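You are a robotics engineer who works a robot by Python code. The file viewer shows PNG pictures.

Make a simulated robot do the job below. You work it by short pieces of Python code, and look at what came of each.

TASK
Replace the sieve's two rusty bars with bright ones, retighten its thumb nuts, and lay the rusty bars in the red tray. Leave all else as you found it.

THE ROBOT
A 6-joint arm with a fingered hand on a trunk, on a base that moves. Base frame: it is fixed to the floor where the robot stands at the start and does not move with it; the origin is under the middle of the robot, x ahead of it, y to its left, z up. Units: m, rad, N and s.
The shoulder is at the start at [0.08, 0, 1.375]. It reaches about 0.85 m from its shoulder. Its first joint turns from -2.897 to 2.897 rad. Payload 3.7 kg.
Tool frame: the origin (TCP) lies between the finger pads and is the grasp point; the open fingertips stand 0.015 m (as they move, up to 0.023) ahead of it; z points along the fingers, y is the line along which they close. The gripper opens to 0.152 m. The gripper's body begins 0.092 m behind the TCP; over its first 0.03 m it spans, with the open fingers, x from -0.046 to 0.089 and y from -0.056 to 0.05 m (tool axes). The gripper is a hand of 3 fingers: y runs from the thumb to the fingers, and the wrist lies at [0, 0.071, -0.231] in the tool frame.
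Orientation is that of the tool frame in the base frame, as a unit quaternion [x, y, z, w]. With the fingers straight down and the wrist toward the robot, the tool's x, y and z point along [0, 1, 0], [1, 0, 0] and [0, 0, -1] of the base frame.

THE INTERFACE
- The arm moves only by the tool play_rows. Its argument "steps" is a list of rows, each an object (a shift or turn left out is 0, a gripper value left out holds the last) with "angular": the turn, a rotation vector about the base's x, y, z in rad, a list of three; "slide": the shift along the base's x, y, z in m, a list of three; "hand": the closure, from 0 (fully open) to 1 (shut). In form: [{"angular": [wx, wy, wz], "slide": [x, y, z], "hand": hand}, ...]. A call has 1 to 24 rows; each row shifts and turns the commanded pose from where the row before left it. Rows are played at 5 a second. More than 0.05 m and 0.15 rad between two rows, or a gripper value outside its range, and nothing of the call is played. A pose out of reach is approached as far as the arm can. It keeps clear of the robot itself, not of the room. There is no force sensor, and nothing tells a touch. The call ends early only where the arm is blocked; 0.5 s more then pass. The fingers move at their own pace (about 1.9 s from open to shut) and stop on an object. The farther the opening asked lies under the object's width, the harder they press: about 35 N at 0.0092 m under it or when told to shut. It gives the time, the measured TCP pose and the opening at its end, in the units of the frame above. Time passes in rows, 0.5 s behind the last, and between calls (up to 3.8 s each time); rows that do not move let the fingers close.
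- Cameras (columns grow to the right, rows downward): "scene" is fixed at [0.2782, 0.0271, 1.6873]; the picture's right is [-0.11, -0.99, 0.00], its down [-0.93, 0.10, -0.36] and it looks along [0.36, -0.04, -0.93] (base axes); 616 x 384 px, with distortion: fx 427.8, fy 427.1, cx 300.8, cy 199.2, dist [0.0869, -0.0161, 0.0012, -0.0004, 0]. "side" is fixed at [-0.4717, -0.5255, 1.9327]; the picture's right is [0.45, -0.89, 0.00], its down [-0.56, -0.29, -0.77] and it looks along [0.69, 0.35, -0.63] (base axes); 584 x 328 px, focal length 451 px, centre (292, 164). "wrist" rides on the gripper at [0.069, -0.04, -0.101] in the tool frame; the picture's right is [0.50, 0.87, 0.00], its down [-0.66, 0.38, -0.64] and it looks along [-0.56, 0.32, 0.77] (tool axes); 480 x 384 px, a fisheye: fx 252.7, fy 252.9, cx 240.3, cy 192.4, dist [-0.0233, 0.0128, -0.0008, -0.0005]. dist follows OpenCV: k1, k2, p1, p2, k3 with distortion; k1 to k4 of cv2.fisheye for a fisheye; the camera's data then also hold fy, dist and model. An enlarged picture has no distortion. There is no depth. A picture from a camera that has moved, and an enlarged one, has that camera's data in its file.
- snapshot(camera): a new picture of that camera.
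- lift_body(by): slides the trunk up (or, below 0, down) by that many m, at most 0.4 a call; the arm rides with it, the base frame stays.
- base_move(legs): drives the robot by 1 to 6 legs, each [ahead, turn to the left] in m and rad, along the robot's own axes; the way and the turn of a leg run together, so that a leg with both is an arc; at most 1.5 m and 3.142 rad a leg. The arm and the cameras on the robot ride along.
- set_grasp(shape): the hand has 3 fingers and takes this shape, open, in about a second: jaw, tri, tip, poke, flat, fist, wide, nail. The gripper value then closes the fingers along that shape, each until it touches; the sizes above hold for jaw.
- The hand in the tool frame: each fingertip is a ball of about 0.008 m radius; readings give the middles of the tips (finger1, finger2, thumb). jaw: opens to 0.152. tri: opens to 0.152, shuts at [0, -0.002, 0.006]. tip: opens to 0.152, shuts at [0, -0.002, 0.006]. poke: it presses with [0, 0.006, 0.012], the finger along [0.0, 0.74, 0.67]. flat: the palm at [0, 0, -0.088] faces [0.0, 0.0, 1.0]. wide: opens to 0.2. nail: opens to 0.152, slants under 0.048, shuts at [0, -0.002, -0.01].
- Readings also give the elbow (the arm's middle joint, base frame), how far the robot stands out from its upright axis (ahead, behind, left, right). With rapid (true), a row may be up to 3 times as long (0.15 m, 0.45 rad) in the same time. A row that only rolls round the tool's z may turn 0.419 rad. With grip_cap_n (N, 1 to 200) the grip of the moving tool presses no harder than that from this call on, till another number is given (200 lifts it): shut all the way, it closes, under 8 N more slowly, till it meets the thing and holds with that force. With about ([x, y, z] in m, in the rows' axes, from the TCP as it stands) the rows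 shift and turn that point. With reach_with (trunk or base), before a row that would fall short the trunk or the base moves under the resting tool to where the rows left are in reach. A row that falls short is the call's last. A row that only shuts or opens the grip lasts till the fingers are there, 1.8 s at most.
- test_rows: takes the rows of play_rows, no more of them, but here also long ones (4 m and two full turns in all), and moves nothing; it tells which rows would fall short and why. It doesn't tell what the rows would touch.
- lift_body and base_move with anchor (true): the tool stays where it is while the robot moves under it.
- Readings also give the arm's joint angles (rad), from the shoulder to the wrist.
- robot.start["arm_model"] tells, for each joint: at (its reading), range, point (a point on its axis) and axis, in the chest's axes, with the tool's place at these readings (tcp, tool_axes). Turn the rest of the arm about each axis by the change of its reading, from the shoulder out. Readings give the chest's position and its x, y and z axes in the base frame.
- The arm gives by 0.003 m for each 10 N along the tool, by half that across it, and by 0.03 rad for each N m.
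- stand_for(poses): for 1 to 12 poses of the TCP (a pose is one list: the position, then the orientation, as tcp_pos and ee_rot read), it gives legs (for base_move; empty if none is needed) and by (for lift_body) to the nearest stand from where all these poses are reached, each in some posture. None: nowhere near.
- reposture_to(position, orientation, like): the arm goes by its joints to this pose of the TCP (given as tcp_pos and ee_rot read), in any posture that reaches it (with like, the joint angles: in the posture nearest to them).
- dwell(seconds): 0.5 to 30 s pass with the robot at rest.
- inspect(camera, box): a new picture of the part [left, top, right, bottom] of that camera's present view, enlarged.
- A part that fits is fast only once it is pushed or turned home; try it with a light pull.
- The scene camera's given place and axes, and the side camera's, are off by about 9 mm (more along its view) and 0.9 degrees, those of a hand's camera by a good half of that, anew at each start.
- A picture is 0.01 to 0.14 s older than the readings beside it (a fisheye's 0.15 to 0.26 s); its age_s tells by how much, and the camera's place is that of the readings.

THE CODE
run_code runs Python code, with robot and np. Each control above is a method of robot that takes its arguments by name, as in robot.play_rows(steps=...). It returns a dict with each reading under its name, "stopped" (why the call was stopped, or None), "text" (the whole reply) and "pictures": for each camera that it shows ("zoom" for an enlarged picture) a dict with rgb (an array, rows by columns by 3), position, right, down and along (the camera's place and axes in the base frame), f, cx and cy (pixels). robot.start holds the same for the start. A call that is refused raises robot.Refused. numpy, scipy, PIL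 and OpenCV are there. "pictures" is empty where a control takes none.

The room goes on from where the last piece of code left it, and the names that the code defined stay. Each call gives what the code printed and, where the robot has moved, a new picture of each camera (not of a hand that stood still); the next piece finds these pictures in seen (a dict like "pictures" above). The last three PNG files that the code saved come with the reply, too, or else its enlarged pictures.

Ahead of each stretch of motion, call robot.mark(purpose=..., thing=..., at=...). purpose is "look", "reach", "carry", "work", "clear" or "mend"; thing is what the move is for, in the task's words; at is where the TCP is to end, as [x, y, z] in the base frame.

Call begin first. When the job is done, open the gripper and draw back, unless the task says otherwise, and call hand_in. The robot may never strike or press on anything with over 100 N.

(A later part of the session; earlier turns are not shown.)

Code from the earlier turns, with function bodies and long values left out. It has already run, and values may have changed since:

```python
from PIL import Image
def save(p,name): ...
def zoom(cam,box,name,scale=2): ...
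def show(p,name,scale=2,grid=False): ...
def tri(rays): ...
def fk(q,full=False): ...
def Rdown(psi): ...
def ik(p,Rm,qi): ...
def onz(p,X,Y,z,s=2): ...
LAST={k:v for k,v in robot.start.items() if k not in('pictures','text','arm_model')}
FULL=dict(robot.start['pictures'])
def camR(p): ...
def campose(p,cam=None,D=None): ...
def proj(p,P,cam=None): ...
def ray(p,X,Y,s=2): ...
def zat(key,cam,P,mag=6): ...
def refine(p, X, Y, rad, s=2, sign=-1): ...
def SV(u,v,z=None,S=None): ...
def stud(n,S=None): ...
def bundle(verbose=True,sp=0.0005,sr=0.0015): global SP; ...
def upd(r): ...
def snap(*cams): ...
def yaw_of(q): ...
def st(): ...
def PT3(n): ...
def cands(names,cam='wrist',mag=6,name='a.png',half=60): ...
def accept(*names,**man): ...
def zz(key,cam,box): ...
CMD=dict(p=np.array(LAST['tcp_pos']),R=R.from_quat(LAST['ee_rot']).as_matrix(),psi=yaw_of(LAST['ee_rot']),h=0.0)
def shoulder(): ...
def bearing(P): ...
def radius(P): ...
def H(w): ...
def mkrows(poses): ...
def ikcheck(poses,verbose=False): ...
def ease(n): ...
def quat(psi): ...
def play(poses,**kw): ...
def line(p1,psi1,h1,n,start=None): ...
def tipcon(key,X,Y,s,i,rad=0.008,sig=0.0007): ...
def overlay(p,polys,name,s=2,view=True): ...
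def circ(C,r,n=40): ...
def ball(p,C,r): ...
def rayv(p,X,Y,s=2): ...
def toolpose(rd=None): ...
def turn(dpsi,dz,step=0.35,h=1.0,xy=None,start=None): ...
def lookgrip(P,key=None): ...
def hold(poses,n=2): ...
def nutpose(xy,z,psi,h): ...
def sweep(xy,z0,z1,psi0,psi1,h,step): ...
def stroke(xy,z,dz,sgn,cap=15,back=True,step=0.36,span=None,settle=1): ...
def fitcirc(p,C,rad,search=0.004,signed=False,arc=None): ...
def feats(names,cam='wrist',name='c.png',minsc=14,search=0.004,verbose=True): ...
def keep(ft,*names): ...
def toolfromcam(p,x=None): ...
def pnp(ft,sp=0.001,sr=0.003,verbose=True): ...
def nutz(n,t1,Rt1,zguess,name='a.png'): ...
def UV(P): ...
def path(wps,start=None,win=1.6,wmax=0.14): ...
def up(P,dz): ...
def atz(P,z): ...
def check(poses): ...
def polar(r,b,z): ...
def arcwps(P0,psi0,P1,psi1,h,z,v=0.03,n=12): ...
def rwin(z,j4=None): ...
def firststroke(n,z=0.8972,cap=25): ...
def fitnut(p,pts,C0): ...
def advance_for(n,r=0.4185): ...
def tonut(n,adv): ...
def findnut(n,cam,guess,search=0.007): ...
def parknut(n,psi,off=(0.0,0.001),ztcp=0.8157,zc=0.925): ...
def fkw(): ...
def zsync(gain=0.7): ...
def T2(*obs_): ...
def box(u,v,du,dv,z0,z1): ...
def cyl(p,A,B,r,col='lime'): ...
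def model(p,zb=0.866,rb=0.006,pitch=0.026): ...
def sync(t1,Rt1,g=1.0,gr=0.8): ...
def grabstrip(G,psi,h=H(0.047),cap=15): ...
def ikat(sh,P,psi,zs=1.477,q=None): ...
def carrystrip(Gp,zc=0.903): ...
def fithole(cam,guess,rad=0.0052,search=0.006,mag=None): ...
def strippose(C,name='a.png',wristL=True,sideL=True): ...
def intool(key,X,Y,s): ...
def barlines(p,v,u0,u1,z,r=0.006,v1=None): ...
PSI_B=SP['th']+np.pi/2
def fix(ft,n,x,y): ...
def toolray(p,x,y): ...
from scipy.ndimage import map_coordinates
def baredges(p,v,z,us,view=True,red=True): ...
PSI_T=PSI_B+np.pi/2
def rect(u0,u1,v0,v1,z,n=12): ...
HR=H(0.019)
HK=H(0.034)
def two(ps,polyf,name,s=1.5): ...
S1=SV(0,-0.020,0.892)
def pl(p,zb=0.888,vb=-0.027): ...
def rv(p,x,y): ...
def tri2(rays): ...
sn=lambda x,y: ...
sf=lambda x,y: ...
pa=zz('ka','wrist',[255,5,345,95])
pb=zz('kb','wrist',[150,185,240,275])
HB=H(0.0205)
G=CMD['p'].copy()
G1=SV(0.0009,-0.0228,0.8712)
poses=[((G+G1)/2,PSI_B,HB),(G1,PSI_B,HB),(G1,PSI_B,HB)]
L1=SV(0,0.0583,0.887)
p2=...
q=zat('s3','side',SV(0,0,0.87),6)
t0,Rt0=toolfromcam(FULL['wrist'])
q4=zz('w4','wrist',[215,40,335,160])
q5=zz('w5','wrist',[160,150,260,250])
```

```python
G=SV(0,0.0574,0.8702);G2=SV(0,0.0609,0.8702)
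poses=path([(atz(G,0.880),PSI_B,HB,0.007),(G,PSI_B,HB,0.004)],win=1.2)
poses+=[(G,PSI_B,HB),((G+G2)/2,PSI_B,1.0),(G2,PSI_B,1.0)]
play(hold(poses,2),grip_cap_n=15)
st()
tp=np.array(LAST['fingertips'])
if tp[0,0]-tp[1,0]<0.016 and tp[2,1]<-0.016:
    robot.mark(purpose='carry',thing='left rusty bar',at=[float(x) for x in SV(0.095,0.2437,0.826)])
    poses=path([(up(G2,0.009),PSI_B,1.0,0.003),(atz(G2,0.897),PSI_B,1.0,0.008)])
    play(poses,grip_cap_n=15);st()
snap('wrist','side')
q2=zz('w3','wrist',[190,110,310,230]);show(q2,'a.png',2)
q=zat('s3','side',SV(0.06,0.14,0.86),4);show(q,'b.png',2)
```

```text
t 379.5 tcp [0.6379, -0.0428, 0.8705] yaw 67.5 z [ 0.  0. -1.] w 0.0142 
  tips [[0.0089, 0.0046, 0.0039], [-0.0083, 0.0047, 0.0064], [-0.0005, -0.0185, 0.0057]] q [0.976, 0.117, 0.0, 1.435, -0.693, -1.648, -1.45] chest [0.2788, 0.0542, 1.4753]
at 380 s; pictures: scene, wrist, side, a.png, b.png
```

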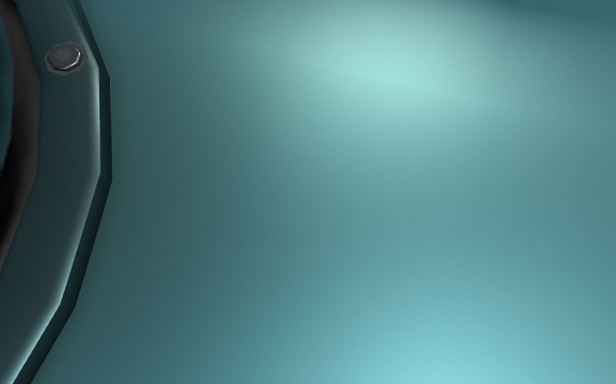

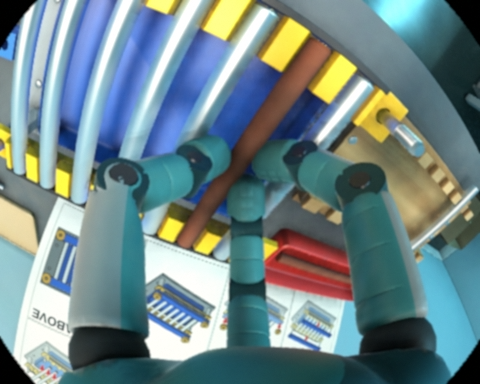

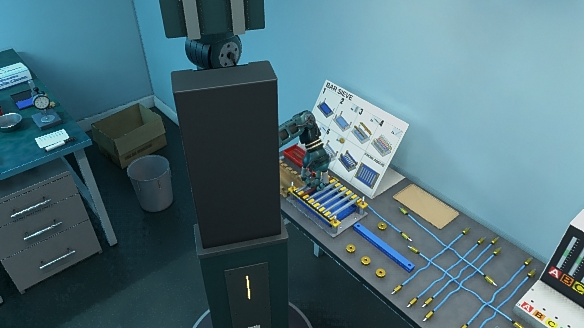

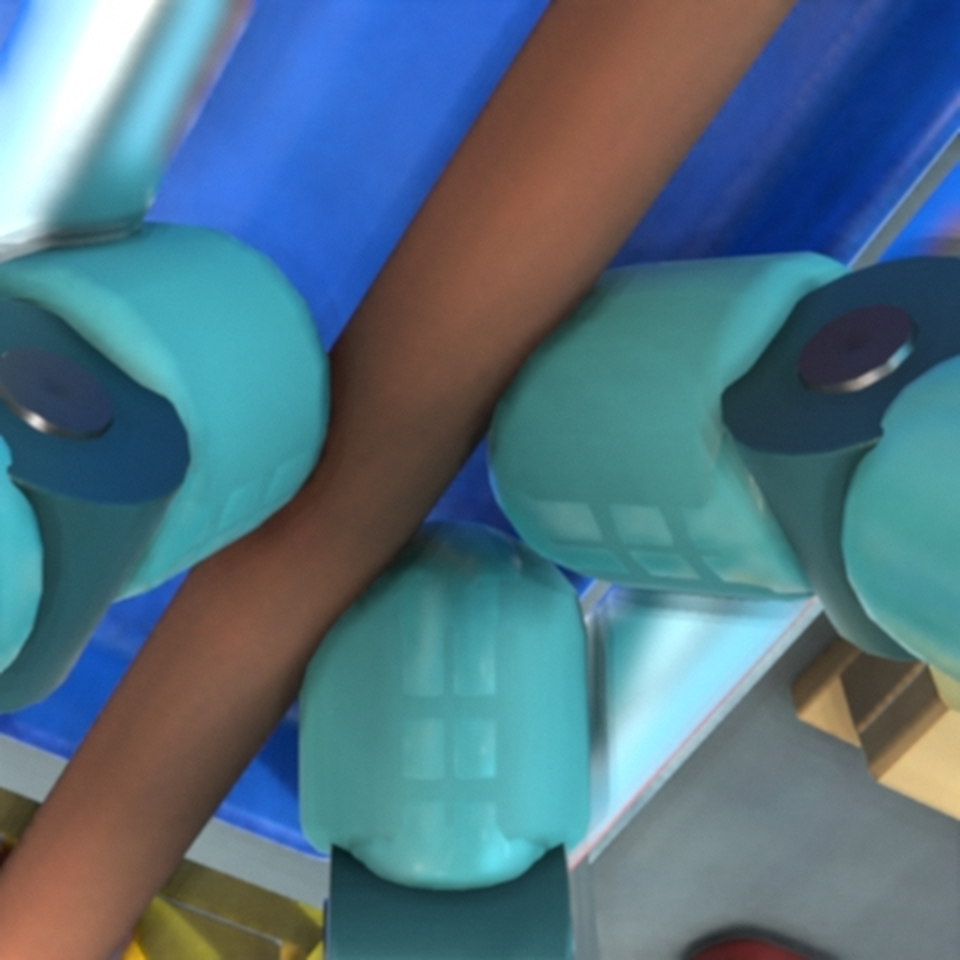

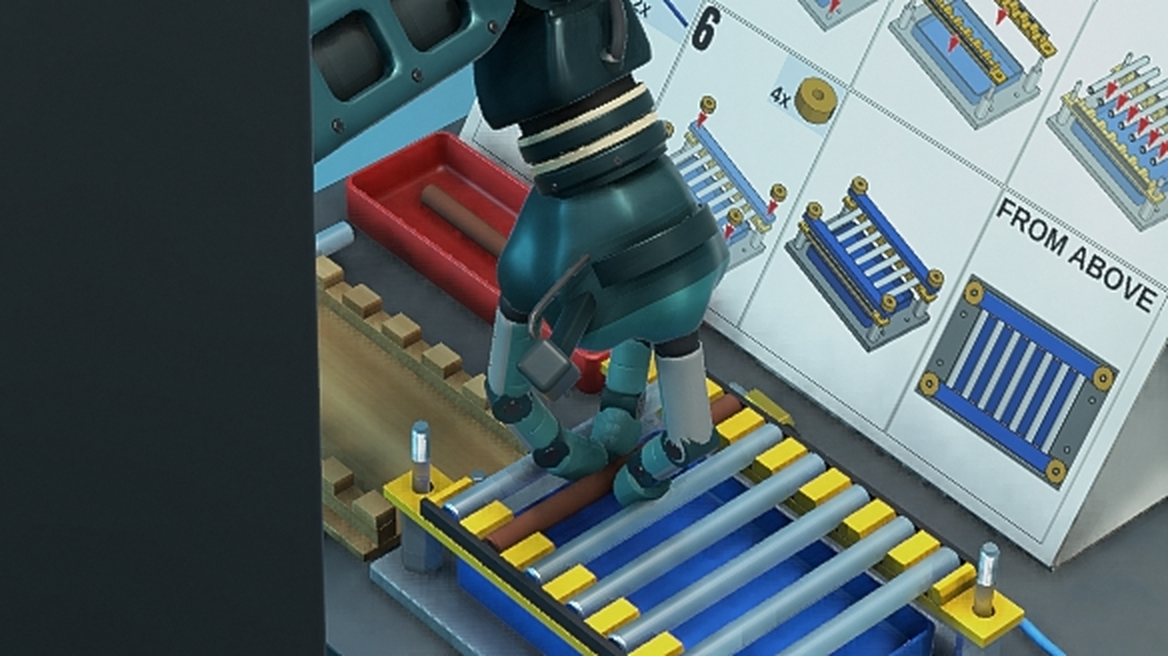

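```python
G3=SV(0,0.0620,0.8708)
play(hold([(G3,PSI_B,1.0)],1),grip_cap_n=20)
st()
robot.mark(purpose='carry',thing='left rusty bar',at=[float(x) for x in SV(0.095,0.2437,0.826)])
poses=path([(SV(0,0.0612,0.879),PSI_B,1.0,0.003),(SV(0,0.0612,0.897),PSI_B,1.0,0.008)])
play(poses,grip_cap_n=20);st()
snap('wrist','side')
q2=zz('w3','wrist',[190,110,310,230]);show(q2,'a.png',2)
q=zat('s3','side',SV(0.06,0.14,0.86),4);show(q,'b.png',2)
q6=zat('s6','side',SV(0.11,0.24,0.81),6)
def trayu(q6):
    o,Rc=campose(q6);img=np.asarray(q6['rgb']).astype(float)
    for v in (0.27,0.29,0.30):
        us=np.linspace(0.09,0.14,101);uv=proj(q6,np.array([SV(u,v,0.811) for u in us]))
        g=map_coordinates(img[:,:,1]/(img[:,:,0]+1),[uv[:,1],uv[:,0]],order=1);m=g>0.5
        print(v,us[m].min() if m.any() else None,us[m].max() if m.any() else None)
trayu(q6)
```

```text
t 380.2 tcp [0.6374, -0.0412, 0.8712] yaw 67.4 z [-0.002   0.0004 -1.    ] w 0.0143 
  tips [[0.0053, 0.0026, 0.0016], [-0.0063, 0.003, 0.0046], [-0.0001, -0.0191, 0.0066]] q [0.972, 0.117, 0.0, 1.435, -0.691, -1.651, -1.447] chest [0.2792, 0.054, 1.4753]
t 381.9 tcp [0.6357, -0.0394, 0.899] yaw 67.5 z [-0.0016  0.0024 -1.    ] w 0.0143 
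  tips [[0.0053, 0.0026, 0.0016], [-0.0063, 0.003, 0.0046], [-0.0001, -0.0191, 0.0066]] q [0.972, 0.106, 0.0, 1.557, -0.7, -1.735, -1.518] chest [0.2787, 0.0538, 1.4758]
0.27 0.108 0.14
0.29 0.1085 0.139
0.3 0.1085 0.139
at 382 s; pictures: scene, wrist, side, a.png, b.png
```

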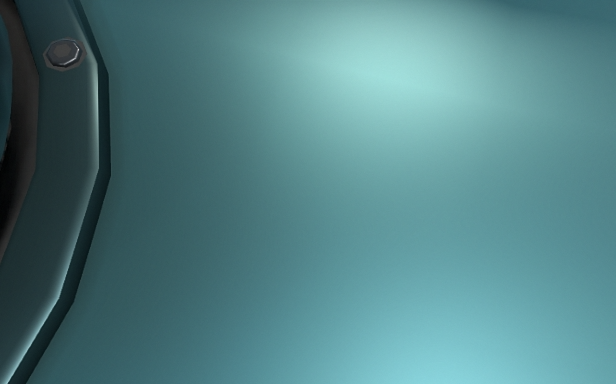

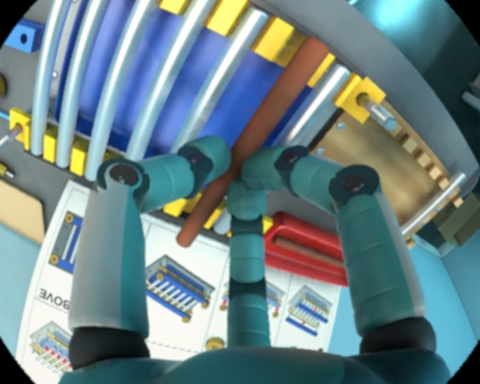

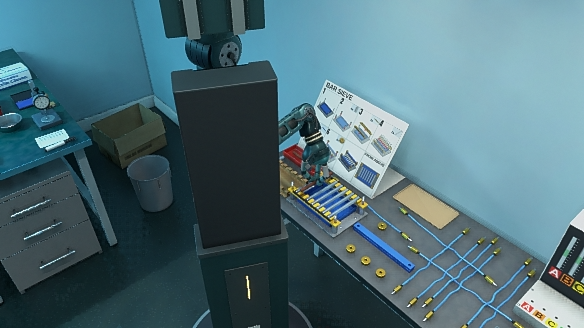

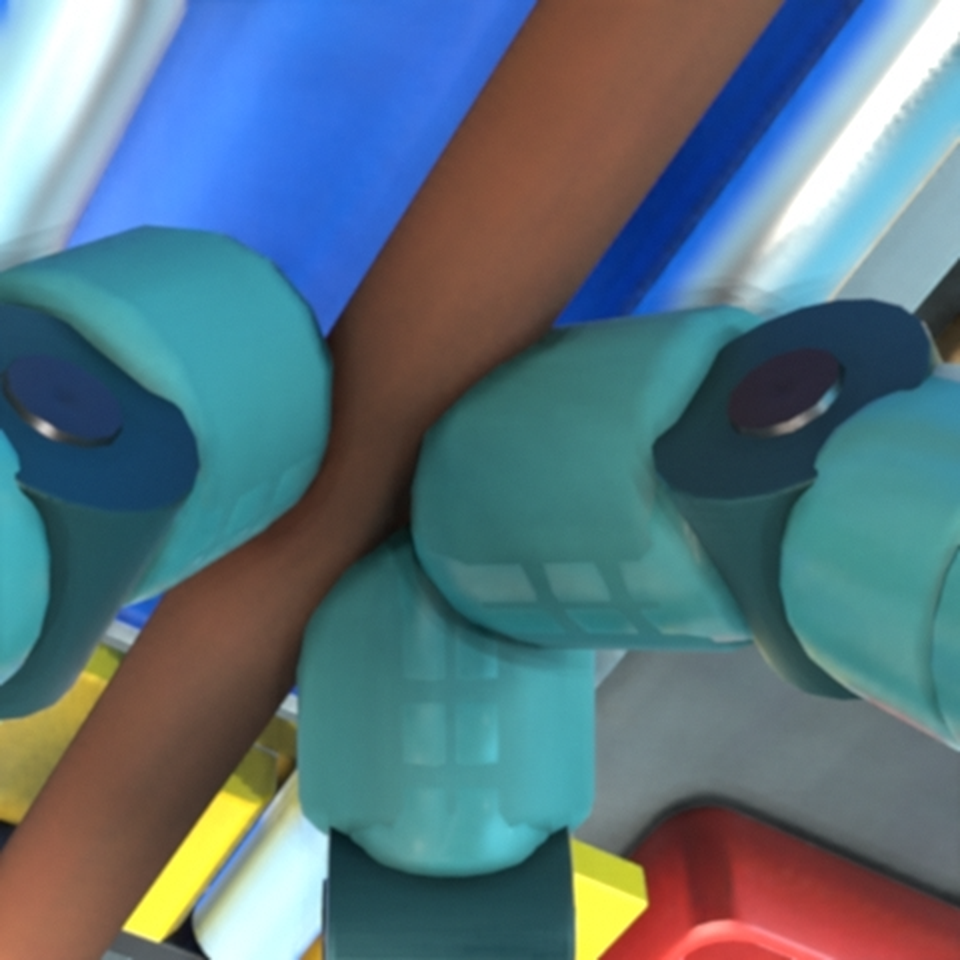

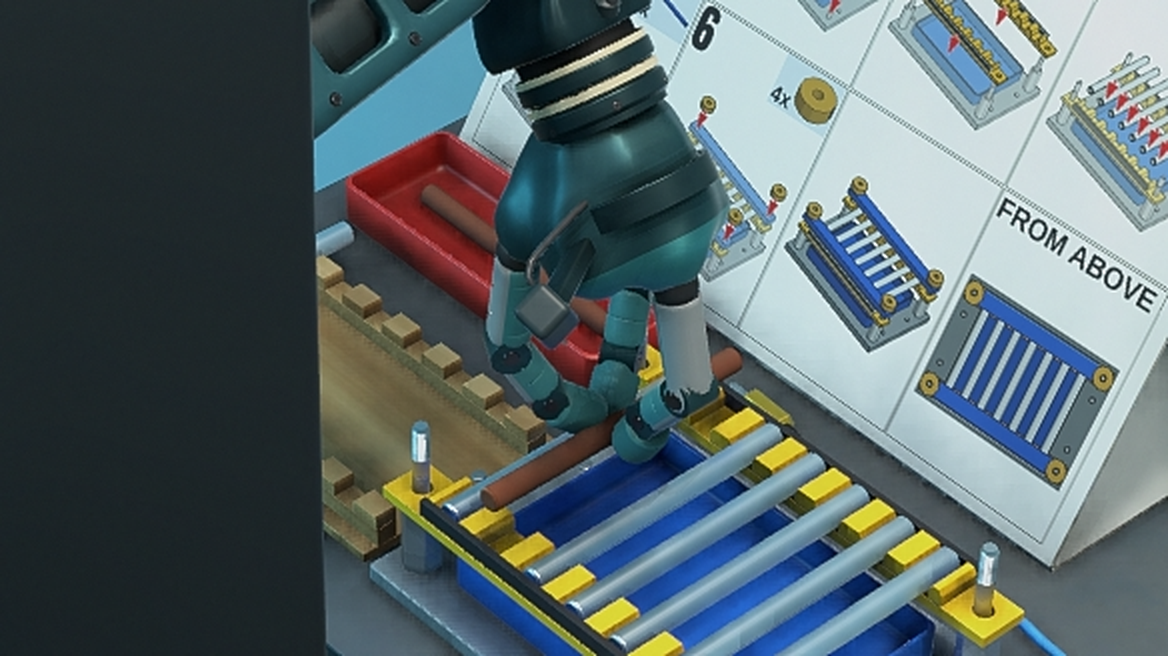

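```python
P0=CMD['p'].copy()
T1=SV(0.0935,0.2437,0.8295)
poses=path([(atz(P0,0.917),PSI_B+0.05,1.0,0.012),(SV(0.065,0.21,0.917),PSI_T-0.25,1.0,0.022),(atz(T1,0.893),PSI_T,1.0,0.022),(atz(T1,0.845),PSI_T,1.0,0.016),(T1,PSI_T,1.0,0.006)],win=2.0,wmax=0.135)
print(len(poses));check(poses)
# clearance of the bar over the left studs
for P,psi,h in poses:
    Rm=Rdown(psi);C=P+Rm@np.array([0,-0.008,0.009])
    for n in ('NL','FL'):
        d=stud(n)-C;a=d@Rm[:,0];b=d@Rm[:,1]
        if abs(a)<0.085 and abs(b)<0.02: print(n,round(a,3),round(b,3),'gap',round(C[2]-0.006-0.8933,4))
play(poses,grip_cap_n=20)
st()
snap('wrist','side')
show(FULL['wrist'],'a.png',2)
q=zat('s3','side',SV(0.111,0.2437,0.83),5);show(q,'b.png',2)
```

```text
21
FL -0.05 -0.0 gap 0.0087
FL -0.035 -0.018 gap 0.0087
t 386.4 tcp [0.7952, 0.0895, 0.831] yaw 157.4 z [ 0.0028 -0.0006 -1.    ] w 0.0144 
  tips [[0.0053, 0.0026, 0.0016], [-0.0063, 0.003, 0.0046], [-0.0001, -0.0191, 0.0066]] q [0.698, 0.342, 0.0, 0.953, -0.431, -0.682, -2.468] chest [0.2794, 0.0542, 1.4749]
at 386 s; pictures: scene, wrist, side, a.png, b.png
```

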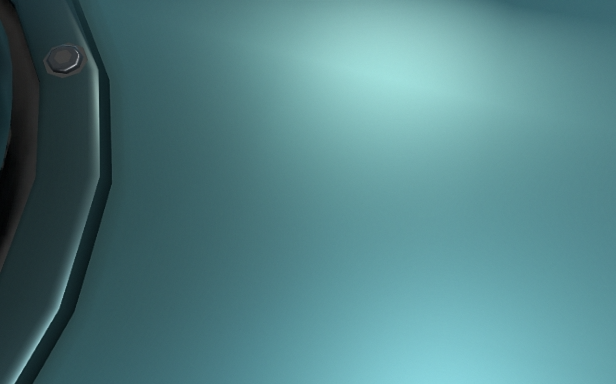

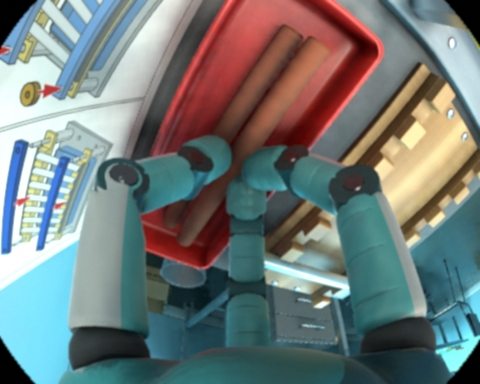

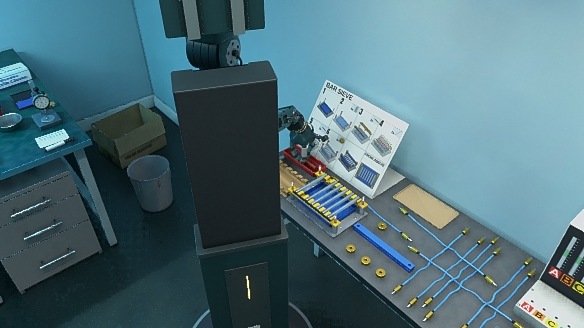

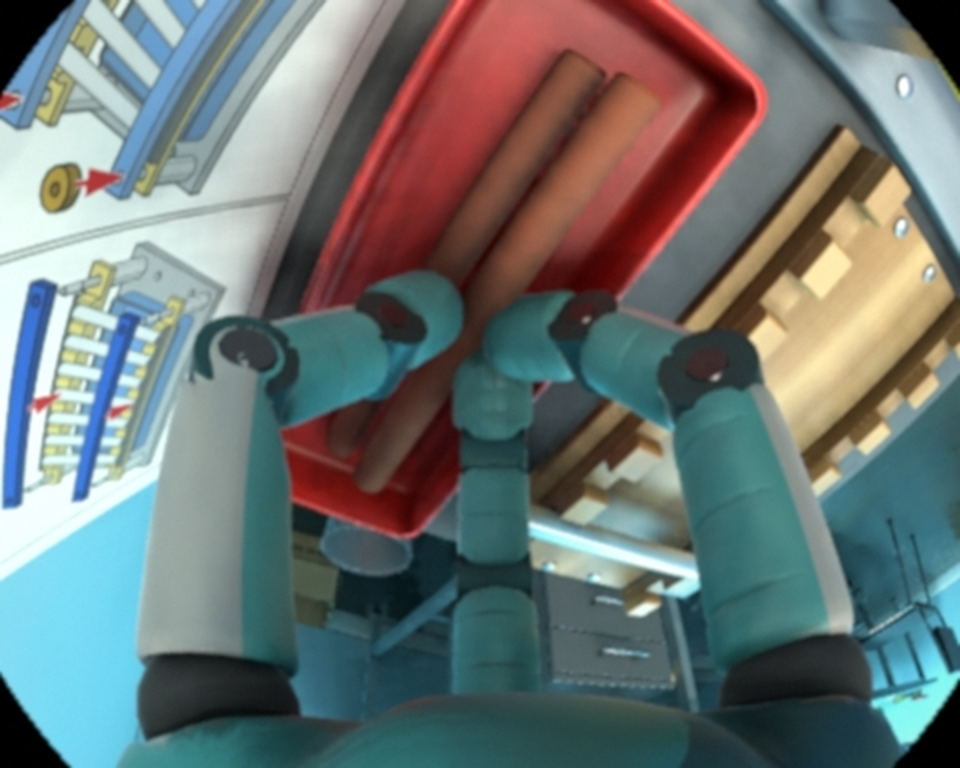

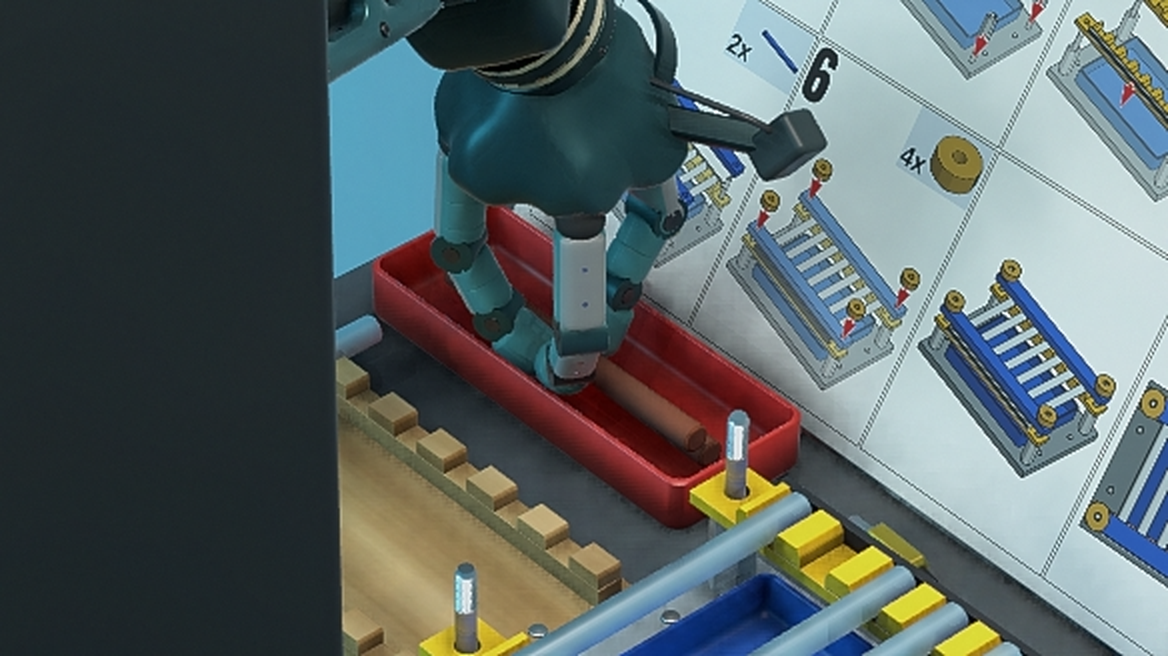

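```python
robot.mark(purpose='clear',thing='left rusty bar',at=[float(x) for x in SV(0.099,0.2437,0.856)])
poses=[(SV(0.0975,0.2437,0.8297),PSI_T,HR),(SV(0.099,0.2437,0.8302),PSI_T,HR),(SV(0.100,0.2437,0.836),PSI_T,HR),(SV(0.100,0.2437,0.847),PSI_T,HR)]
K2=SV(-0.0193,0.3063+0.008,0.8313)
p2=path([(SV(0.090,0.248,0.862),PSI_T-0.1,HR,0.016),(atz(K2,0.862),PSI_B,HK,0.022),(atz(K2,0.842),PSI_B,HK,0.011),(K2,PSI_B,H(0.030),0.006)],start=poses[-1],win=1.6,wmax=0.14)
check(poses+p2);print(len(p2))
play(poses,grip_cap_n=15)
robot.mark(purpose='reach',thing='second bright bar',at=[float(x) for x in K2])
play(p2,grip_cap_n=15)
st()
snap('wrist','side')
show(FULL['wrist'],'a.png',2)
q=zat('s3','side',SV(0.111,0.2437,0.83),5);show(q,'b.png',2)
t0,Rt0=toolfromcam(FULL['wrist']);print(UV(t0),UV(CMD['p']))
pa=zz('ka','wrist',[255,5,345,95]);pb=zz('kb','wrist',[150,185,240,275])
tu=UV(t0)
two([pa,pb],lambda p:barlines(p,tu[1]-0.008,tu[0]-0.0735,tu[0]+0.0735,tu[2]-0.0065),'c.png')
```

```text
17
t 391.6 tcp [0.7161, 0.1984, 0.8295] yaw 67.4 z [-0.0008  0.0063 -1.    ] w 0.0295 
  tips [[0.0183, 0.0108, 0.0068], [-0.0172, 0.011, 0.0055], [-0.0002, -0.0232, 0.0055]] q [0.354, 0.565, 0.0, 0.557, -0.48, -1.637, -0.71] chest [0.2799, 0.0532, 1.4758]
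[-0.0192  0.3128  0.831 ] [-0.0193  0.3143  0.8313]
at 392 s; pictures: scene, wrist, side, b.png, t.png, c.png
```

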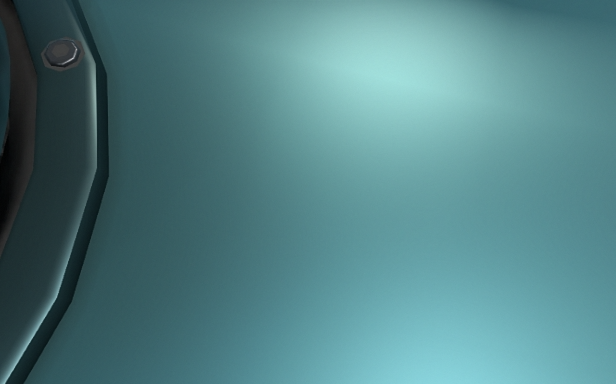

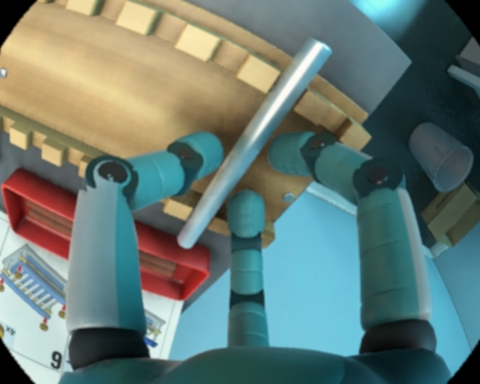

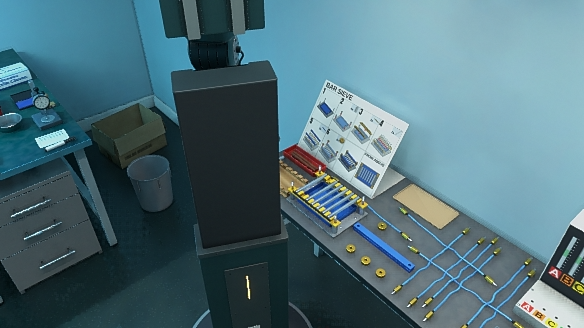

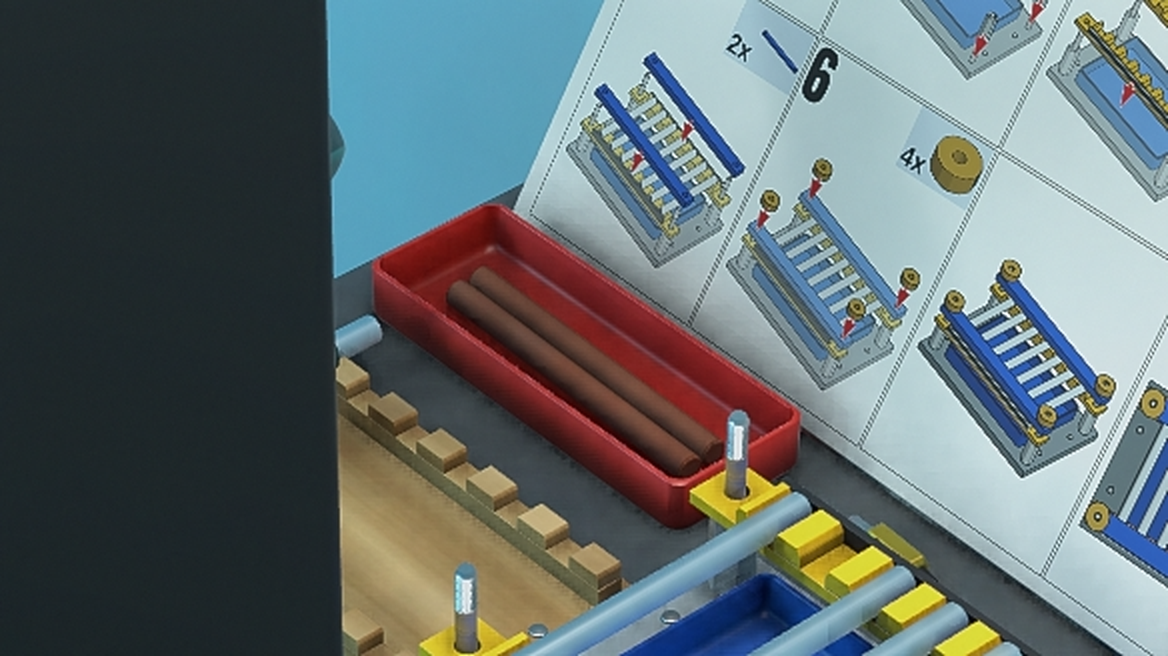

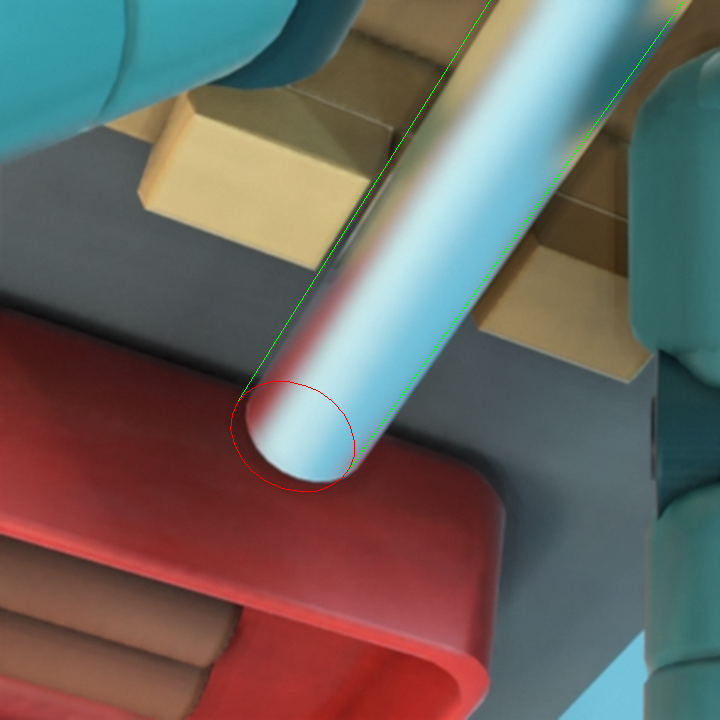

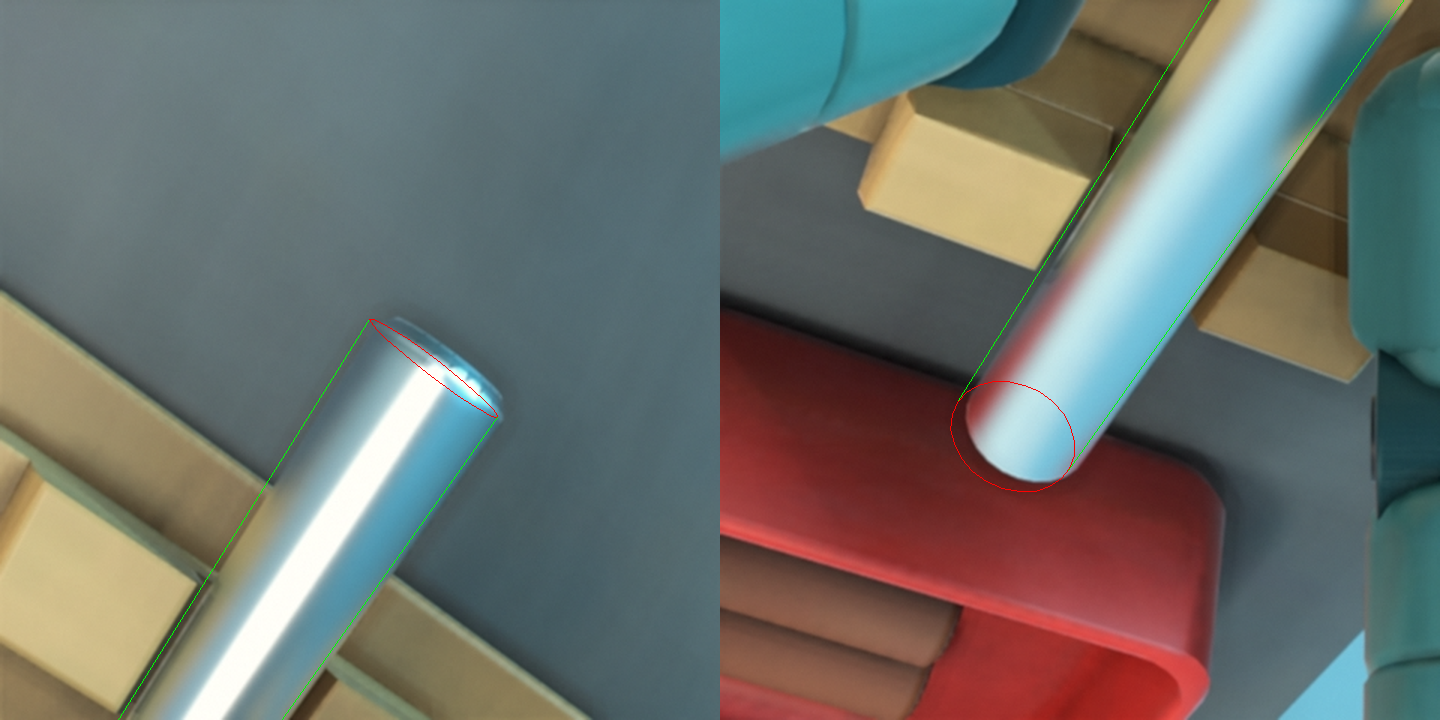

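```python
G=SV(-0.0203,0.3148,0.8313)
play(hold([(G,PSI_B,1.0)],1),grip_cap_n=15)
st()
tp=np.array(LAST['fingertips'])
assert tp[0,0]-tp[1,0]<0.0165 and tp[2,1]<-0.016
S1=SV(0,0.0615,0.892)
robot.mark(purpose='carry',thing='second bright bar',at=[float(x) for x in atz(S1,0.871)])
poses=path([(up(G,0.010),PSI_B,1.0,0.004),(atz(G,0.858),PSI_B,1.0,0.012),(SV(-0.012,0.185,0.903),PSI_B,1.0,0.026),(SV(-0.006,0.145,0.916),PSI_B,1.0,0.024),(SV(0,0.085,0.916),PSI_B,1.0,0.02),(atz(S1,0.905),PSI_B,1.0,0.015),(S1,PSI_B,1.0,0.008)],win=1.6)
print(len(poses));check(poses)
def studgap(poses,off=(0,-0.008,0.008)):
    for P,psi,h in poses:
        Rm=Rdown(psi);C=P+Rm@np.array(off)
        for n in ('NL','FL'):
            d=stud(n)-C;a=d@Rm[:,0];b=d@Rm[:,1]
            if abs(a)<0.085 and abs(b)<0.025: print(n,round(a,3),round(b,3),'gap',round(C[2]-0.006-0.8933,4))
studgap(poses)
play(hold(poses,2),grip_cap_n=15)
st()
snap('wrist','side')
show(FULL['wrist'],'a.png',2)
q=zat('s3','side',CMD['p']+[0,0,-0.01],6)
ft=feats(['NL','FR','scrFR','scrNR','rack2'])
```

```text
t 392.4 tcp [0.7148, 0.2007, 0.8299] yaw 67.4 z [-0.0012  0.0043 -1.    ] w 0.0171 
  tips [[0.0119, 0.0067, 0.0056], [-0.0131, 0.0079, 0.0062], [-0.0004, -0.0204, 0.0066]] q [0.351, 0.564, 0.0, 0.56, -0.48, -1.641, -0.71] chest [0.2797, 0.053, 1.4758]
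Traceback (most recent call last):
  File "code118", line 5, in <module>
    assert tp[0,0]-tp[1,0]<0.0165 and tp[2,1]<-0.016
           ^^^^^^^^^^^^^^^^^^^^^^^^^^^^^^^^^^^^^^^^^
AssertionError
at 392 s; pictures: scene, wrist, side
```

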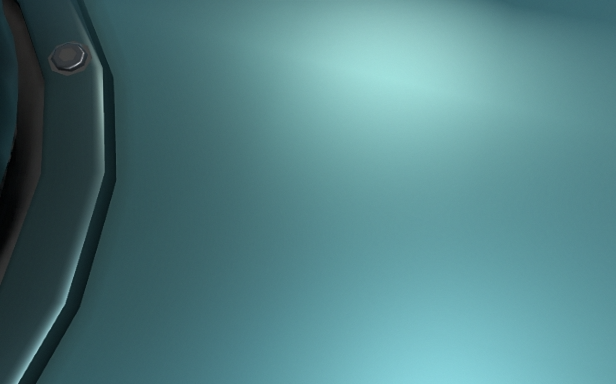

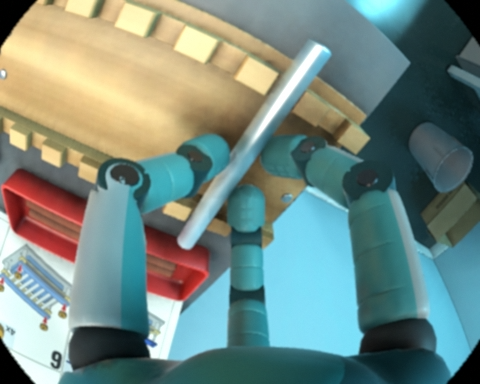

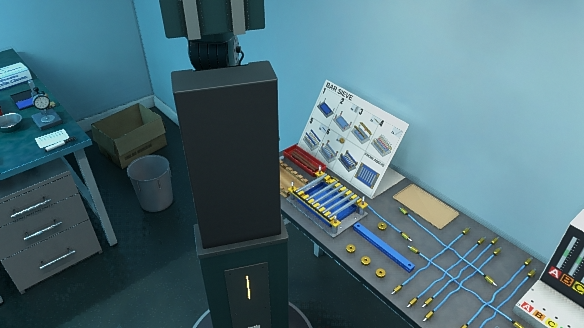

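```python
play(hold([(G,PSI_B,1.0)],1),grip_cap_n=15)
st()
tp=np.array(LAST['fingertips'])
if tp[0,0]-tp[1,0]<0.0175 and tp[2,1]<-0.016:
    S1=SV(0,0.0615,0.892)
    robot.mark(purpose='carry',thing='second bright bar',at=[float(x) for x in atz(S1,0.871)])
    poses=path([(up(G,0.010),PSI_B,1.0,0.004),(atz(G,0.858),PSI_B,1.0,0.012),(SV(-0.012,0.185,0.903),PSI_B,1.0,0.026),(SV(-0.006,0.145,0.916),PSI_B,1.0,0.024),(SV(0,0.085,0.916),PSI_B,1.0,0.02),(atz(S1,0.905),PSI_B,1.0,0.015),(S1,PSI_B,1.0,0.008)],win=1.6)
    print(len(poses));check(poses)
    for P,psi,h in poses:
        Rm=Rdown(psi);C=P+Rm@np.array([0,-0.008,0.008]);d=stud('NL')-C
        if abs(d@Rm[:,1])<0.015: assert C[2]-0.006-0.8933>0.003
    play(hold(poses,2),grip_cap_n=15)
    st()
    snap('wrist','side')
    show(FULL['wrist'],'a.png',2)
    q=zat('s3','side',CMD['p']+[0,0,-0.01],6)
    ft=feats(['NL','FR','scrFR','scrNR','rack2'])
```

```text
t 393.3 tcp [0.715, 0.201, 0.8297] yaw 67.4 z [-0.0012  0.0043 -1.    ] w 0.0107 
  tips [[0.0055, 0.0025, 0.0059], [-0.0059, 0.0048, 0.0057], [-0.0001, -0.0197, 0.006]] q [0.351, 0.565, 0.0, 0.555, -0.478, -1.637, -0.709] chest [0.2798, 0.0533, 1.4758]
19
t 397.6 tcp [0.6368, -0.0409, 0.8917] yaw 67.4 z [-0.002   0.0004 -1.    ] w 0.0106 
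  tips [[0.0053, 0.0026, 0.0051], [-0.0069, 0.0024, 0.0057], [-0.0005, -0.0193, 0.0064]] q [0.974, 0.106, 0.0, 1.529, -0.698, -1.712, -1.501] chest [0.2799, 0.053, 1.4758]
at 398 s; pictures: scene, wrist, side, a.png, c.png
```

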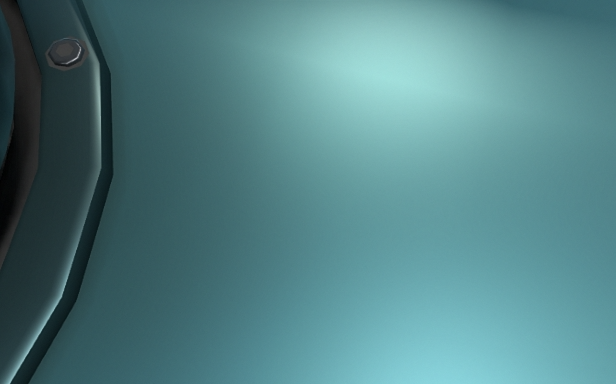

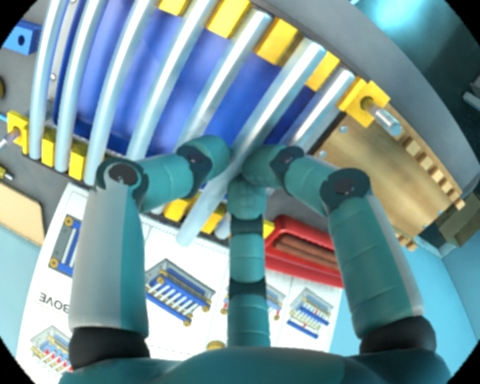

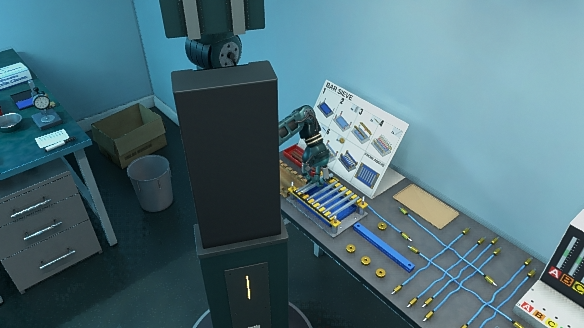

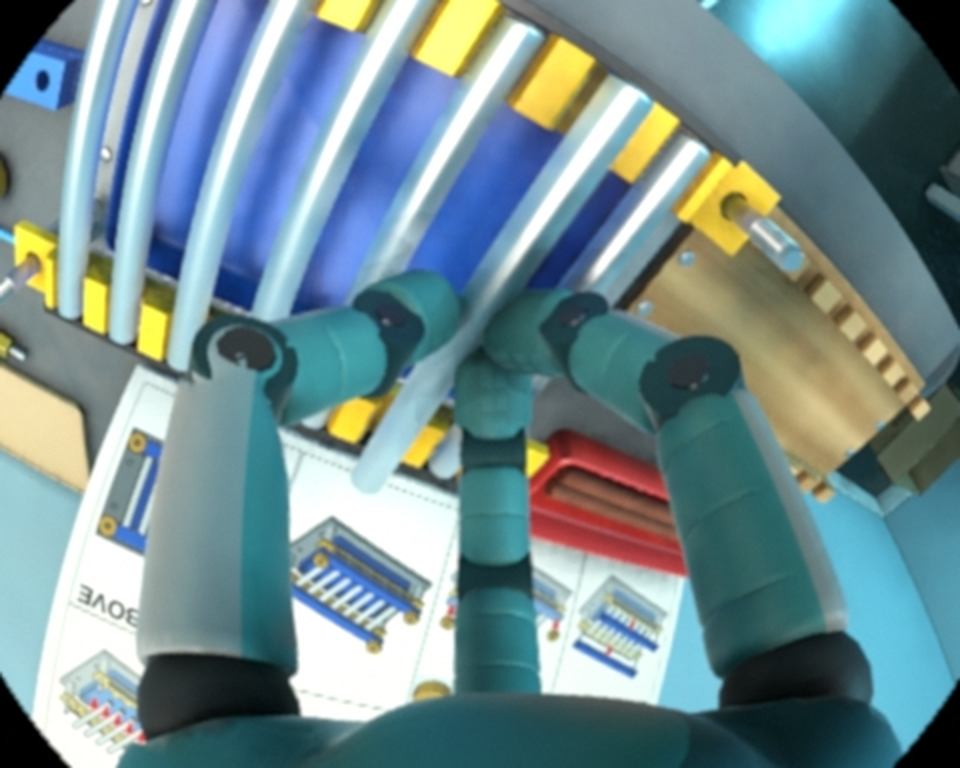

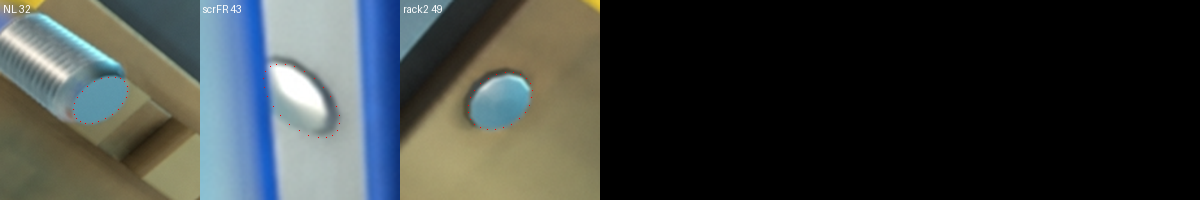

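```python
t1,Rt1=pnp(ft);print(UV(t1),UV(CMD['p']))
pa=zz('ka','wrist',[255,5,365,115]);pb=zz('kb','wrist',[150,185,240,275])
def pl(p,zb=0.885,vb=0.0527):
    return barlines(p,vb,-0.0737,0.0737,zb)+[(P,'orange' if c!='red' else 'magenta') for v in (0.0258,0.0527,0.0797) for P,c in barlines(p,v,-0.0737,0.0737,0.864)]
two([pa,pb],pl,'a.png',2)
overlay(q,pl(q),'t.png',4);im=Image.open('t.png')
Image.fromarray(np.hstack([np.asarray(im.crop((620,730,1120,1130)).resize((1000,800),Image.LANCZOS)),np.asarray(im.crop((1350,350,1850,750)).resize((1000,800),Image.LANCZOS))])).save('b.png')
```

```text
pnp tcp [ 0.6377 -0.0406  0.8911] cam-only [ 0.637 -0.041  0.891] cmd [ 0.6391 -0.0394  0.892 ] z [-0.0019  0.0026 -1.    ] yaw 67.37 ['NL', 'scrFR', 'rack2']
[-0.0008  0.0598  0.8911] [0.     0.0615 0.892 ]
at 398 s; pictures: a.png, b.png
```

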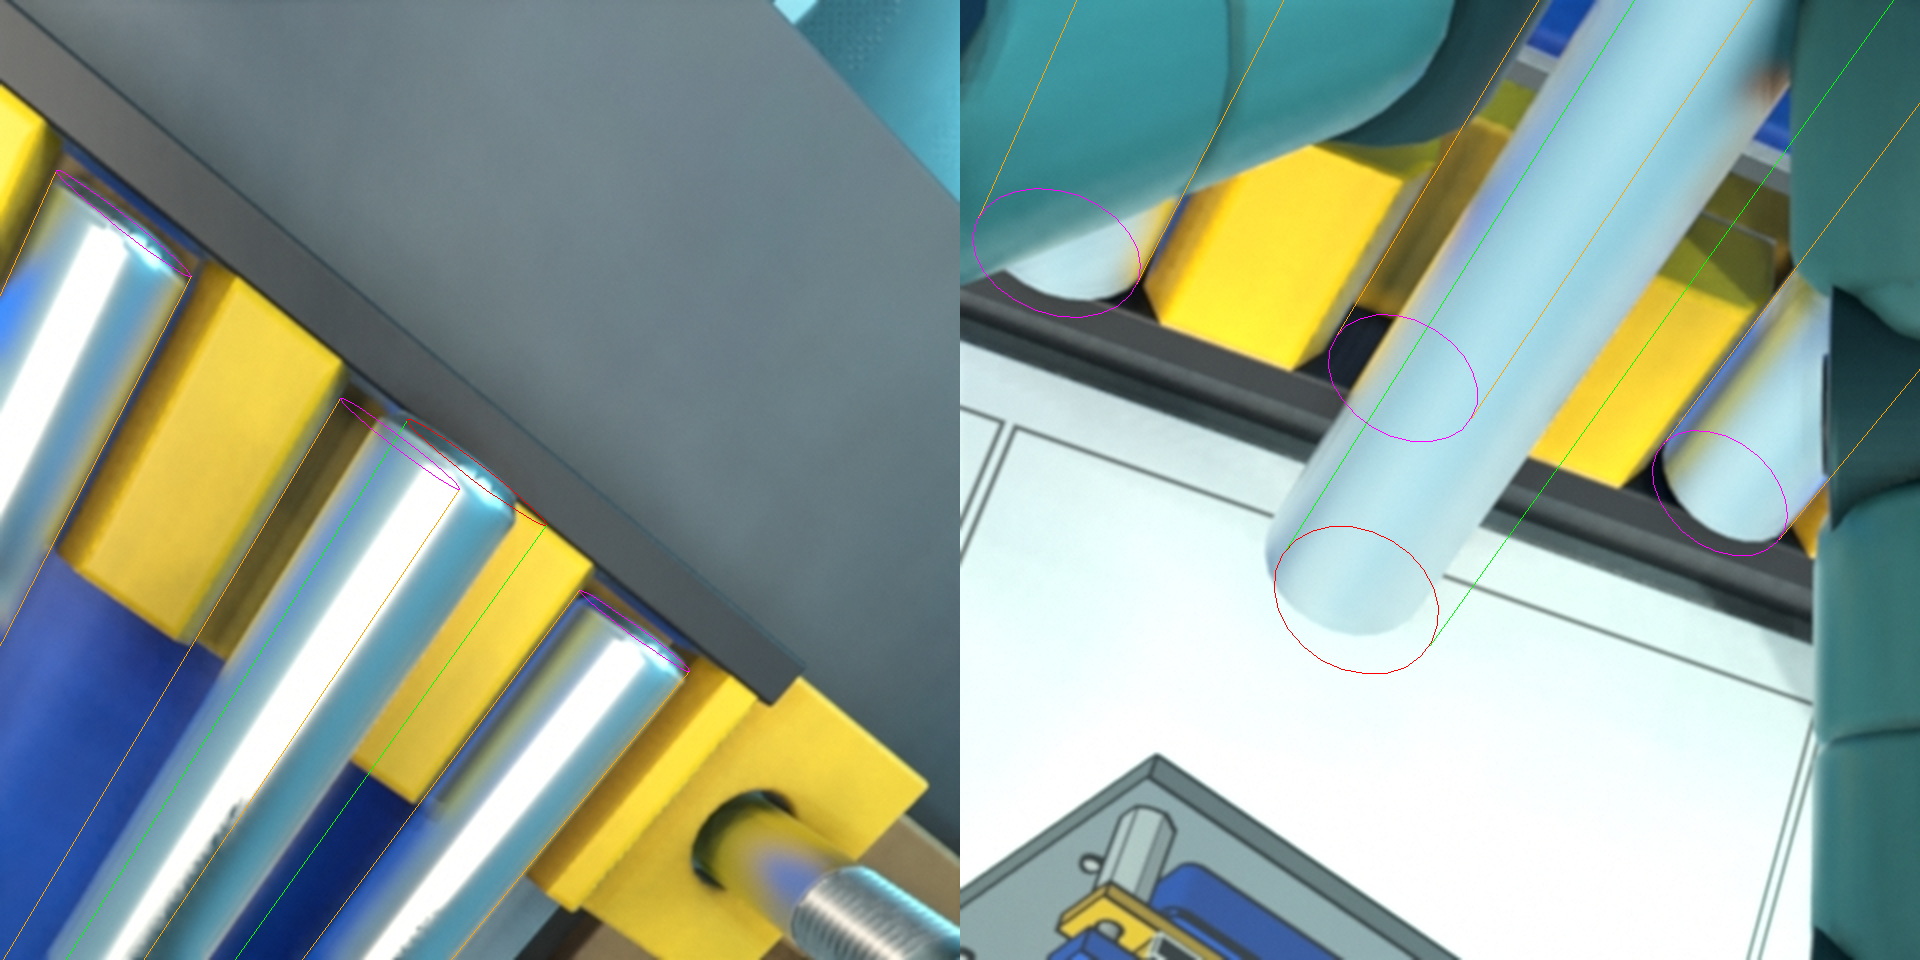

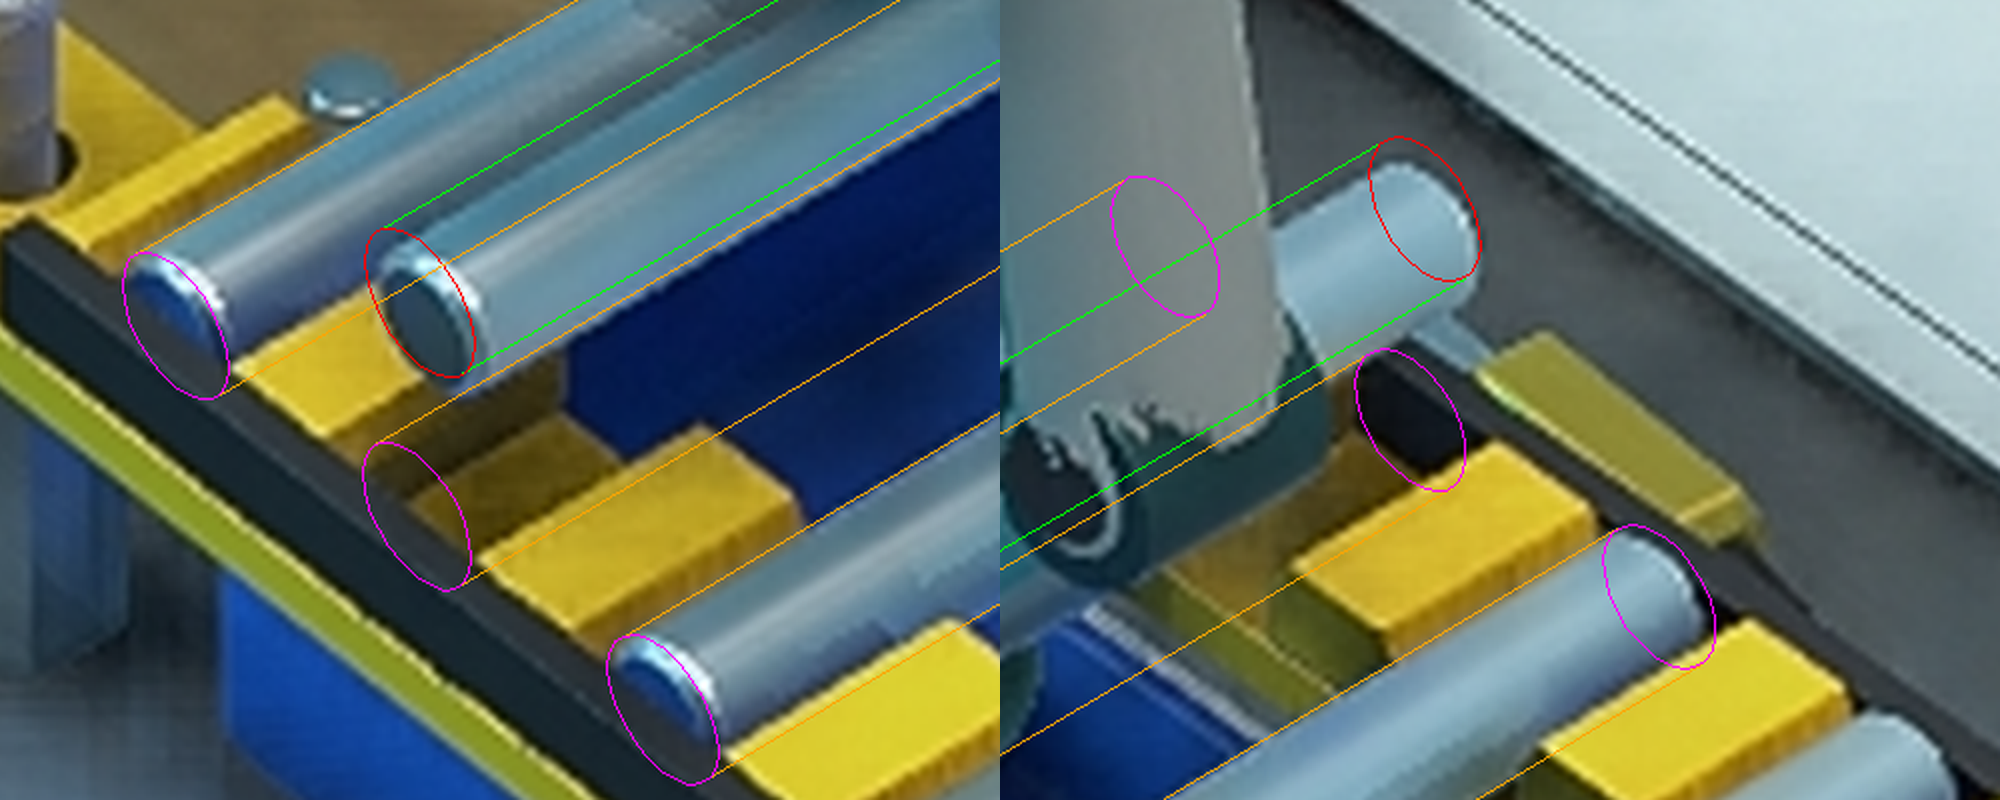

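```python
G=SV(0.0004,0.0629,0.8722)
poses=path([(atz(G,0.885),PSI_B,1.0,0.006),(G,PSI_B,1.0,0.004)],win=1.2)
play(hold(poses,1),grip_cap_n=15)
st()
snap('wrist','side')
pa=zz('ka','wrist',[255,5,345,95]);pb=zz('kb','wrist',[150,185,240,275])
two([pa,pb],lambda p:[],'a.png',1.5)
q=zat('s3','side',SV(0,0.02,0.87),6);show(q,'b.png',2)
```

```text
t 399.1 tcp [0.6376, -0.0405, 0.8724] yaw 67.4 z [ 0.  0. -1.] w 0.0106 
  tips [[0.0053, 0.0026, 0.0051], [-0.0069, 0.0024, 0.0057], [-0.0005, -0.0193, 0.0064]] q [0.97, 0.117, 0.0, 1.442, -0.691, -1.655, -1.449] chest [0.2798, 0.0531, 1.4758]
at 399 s; pictures: scene, wrist, side, t.png, a.png, b.png
```

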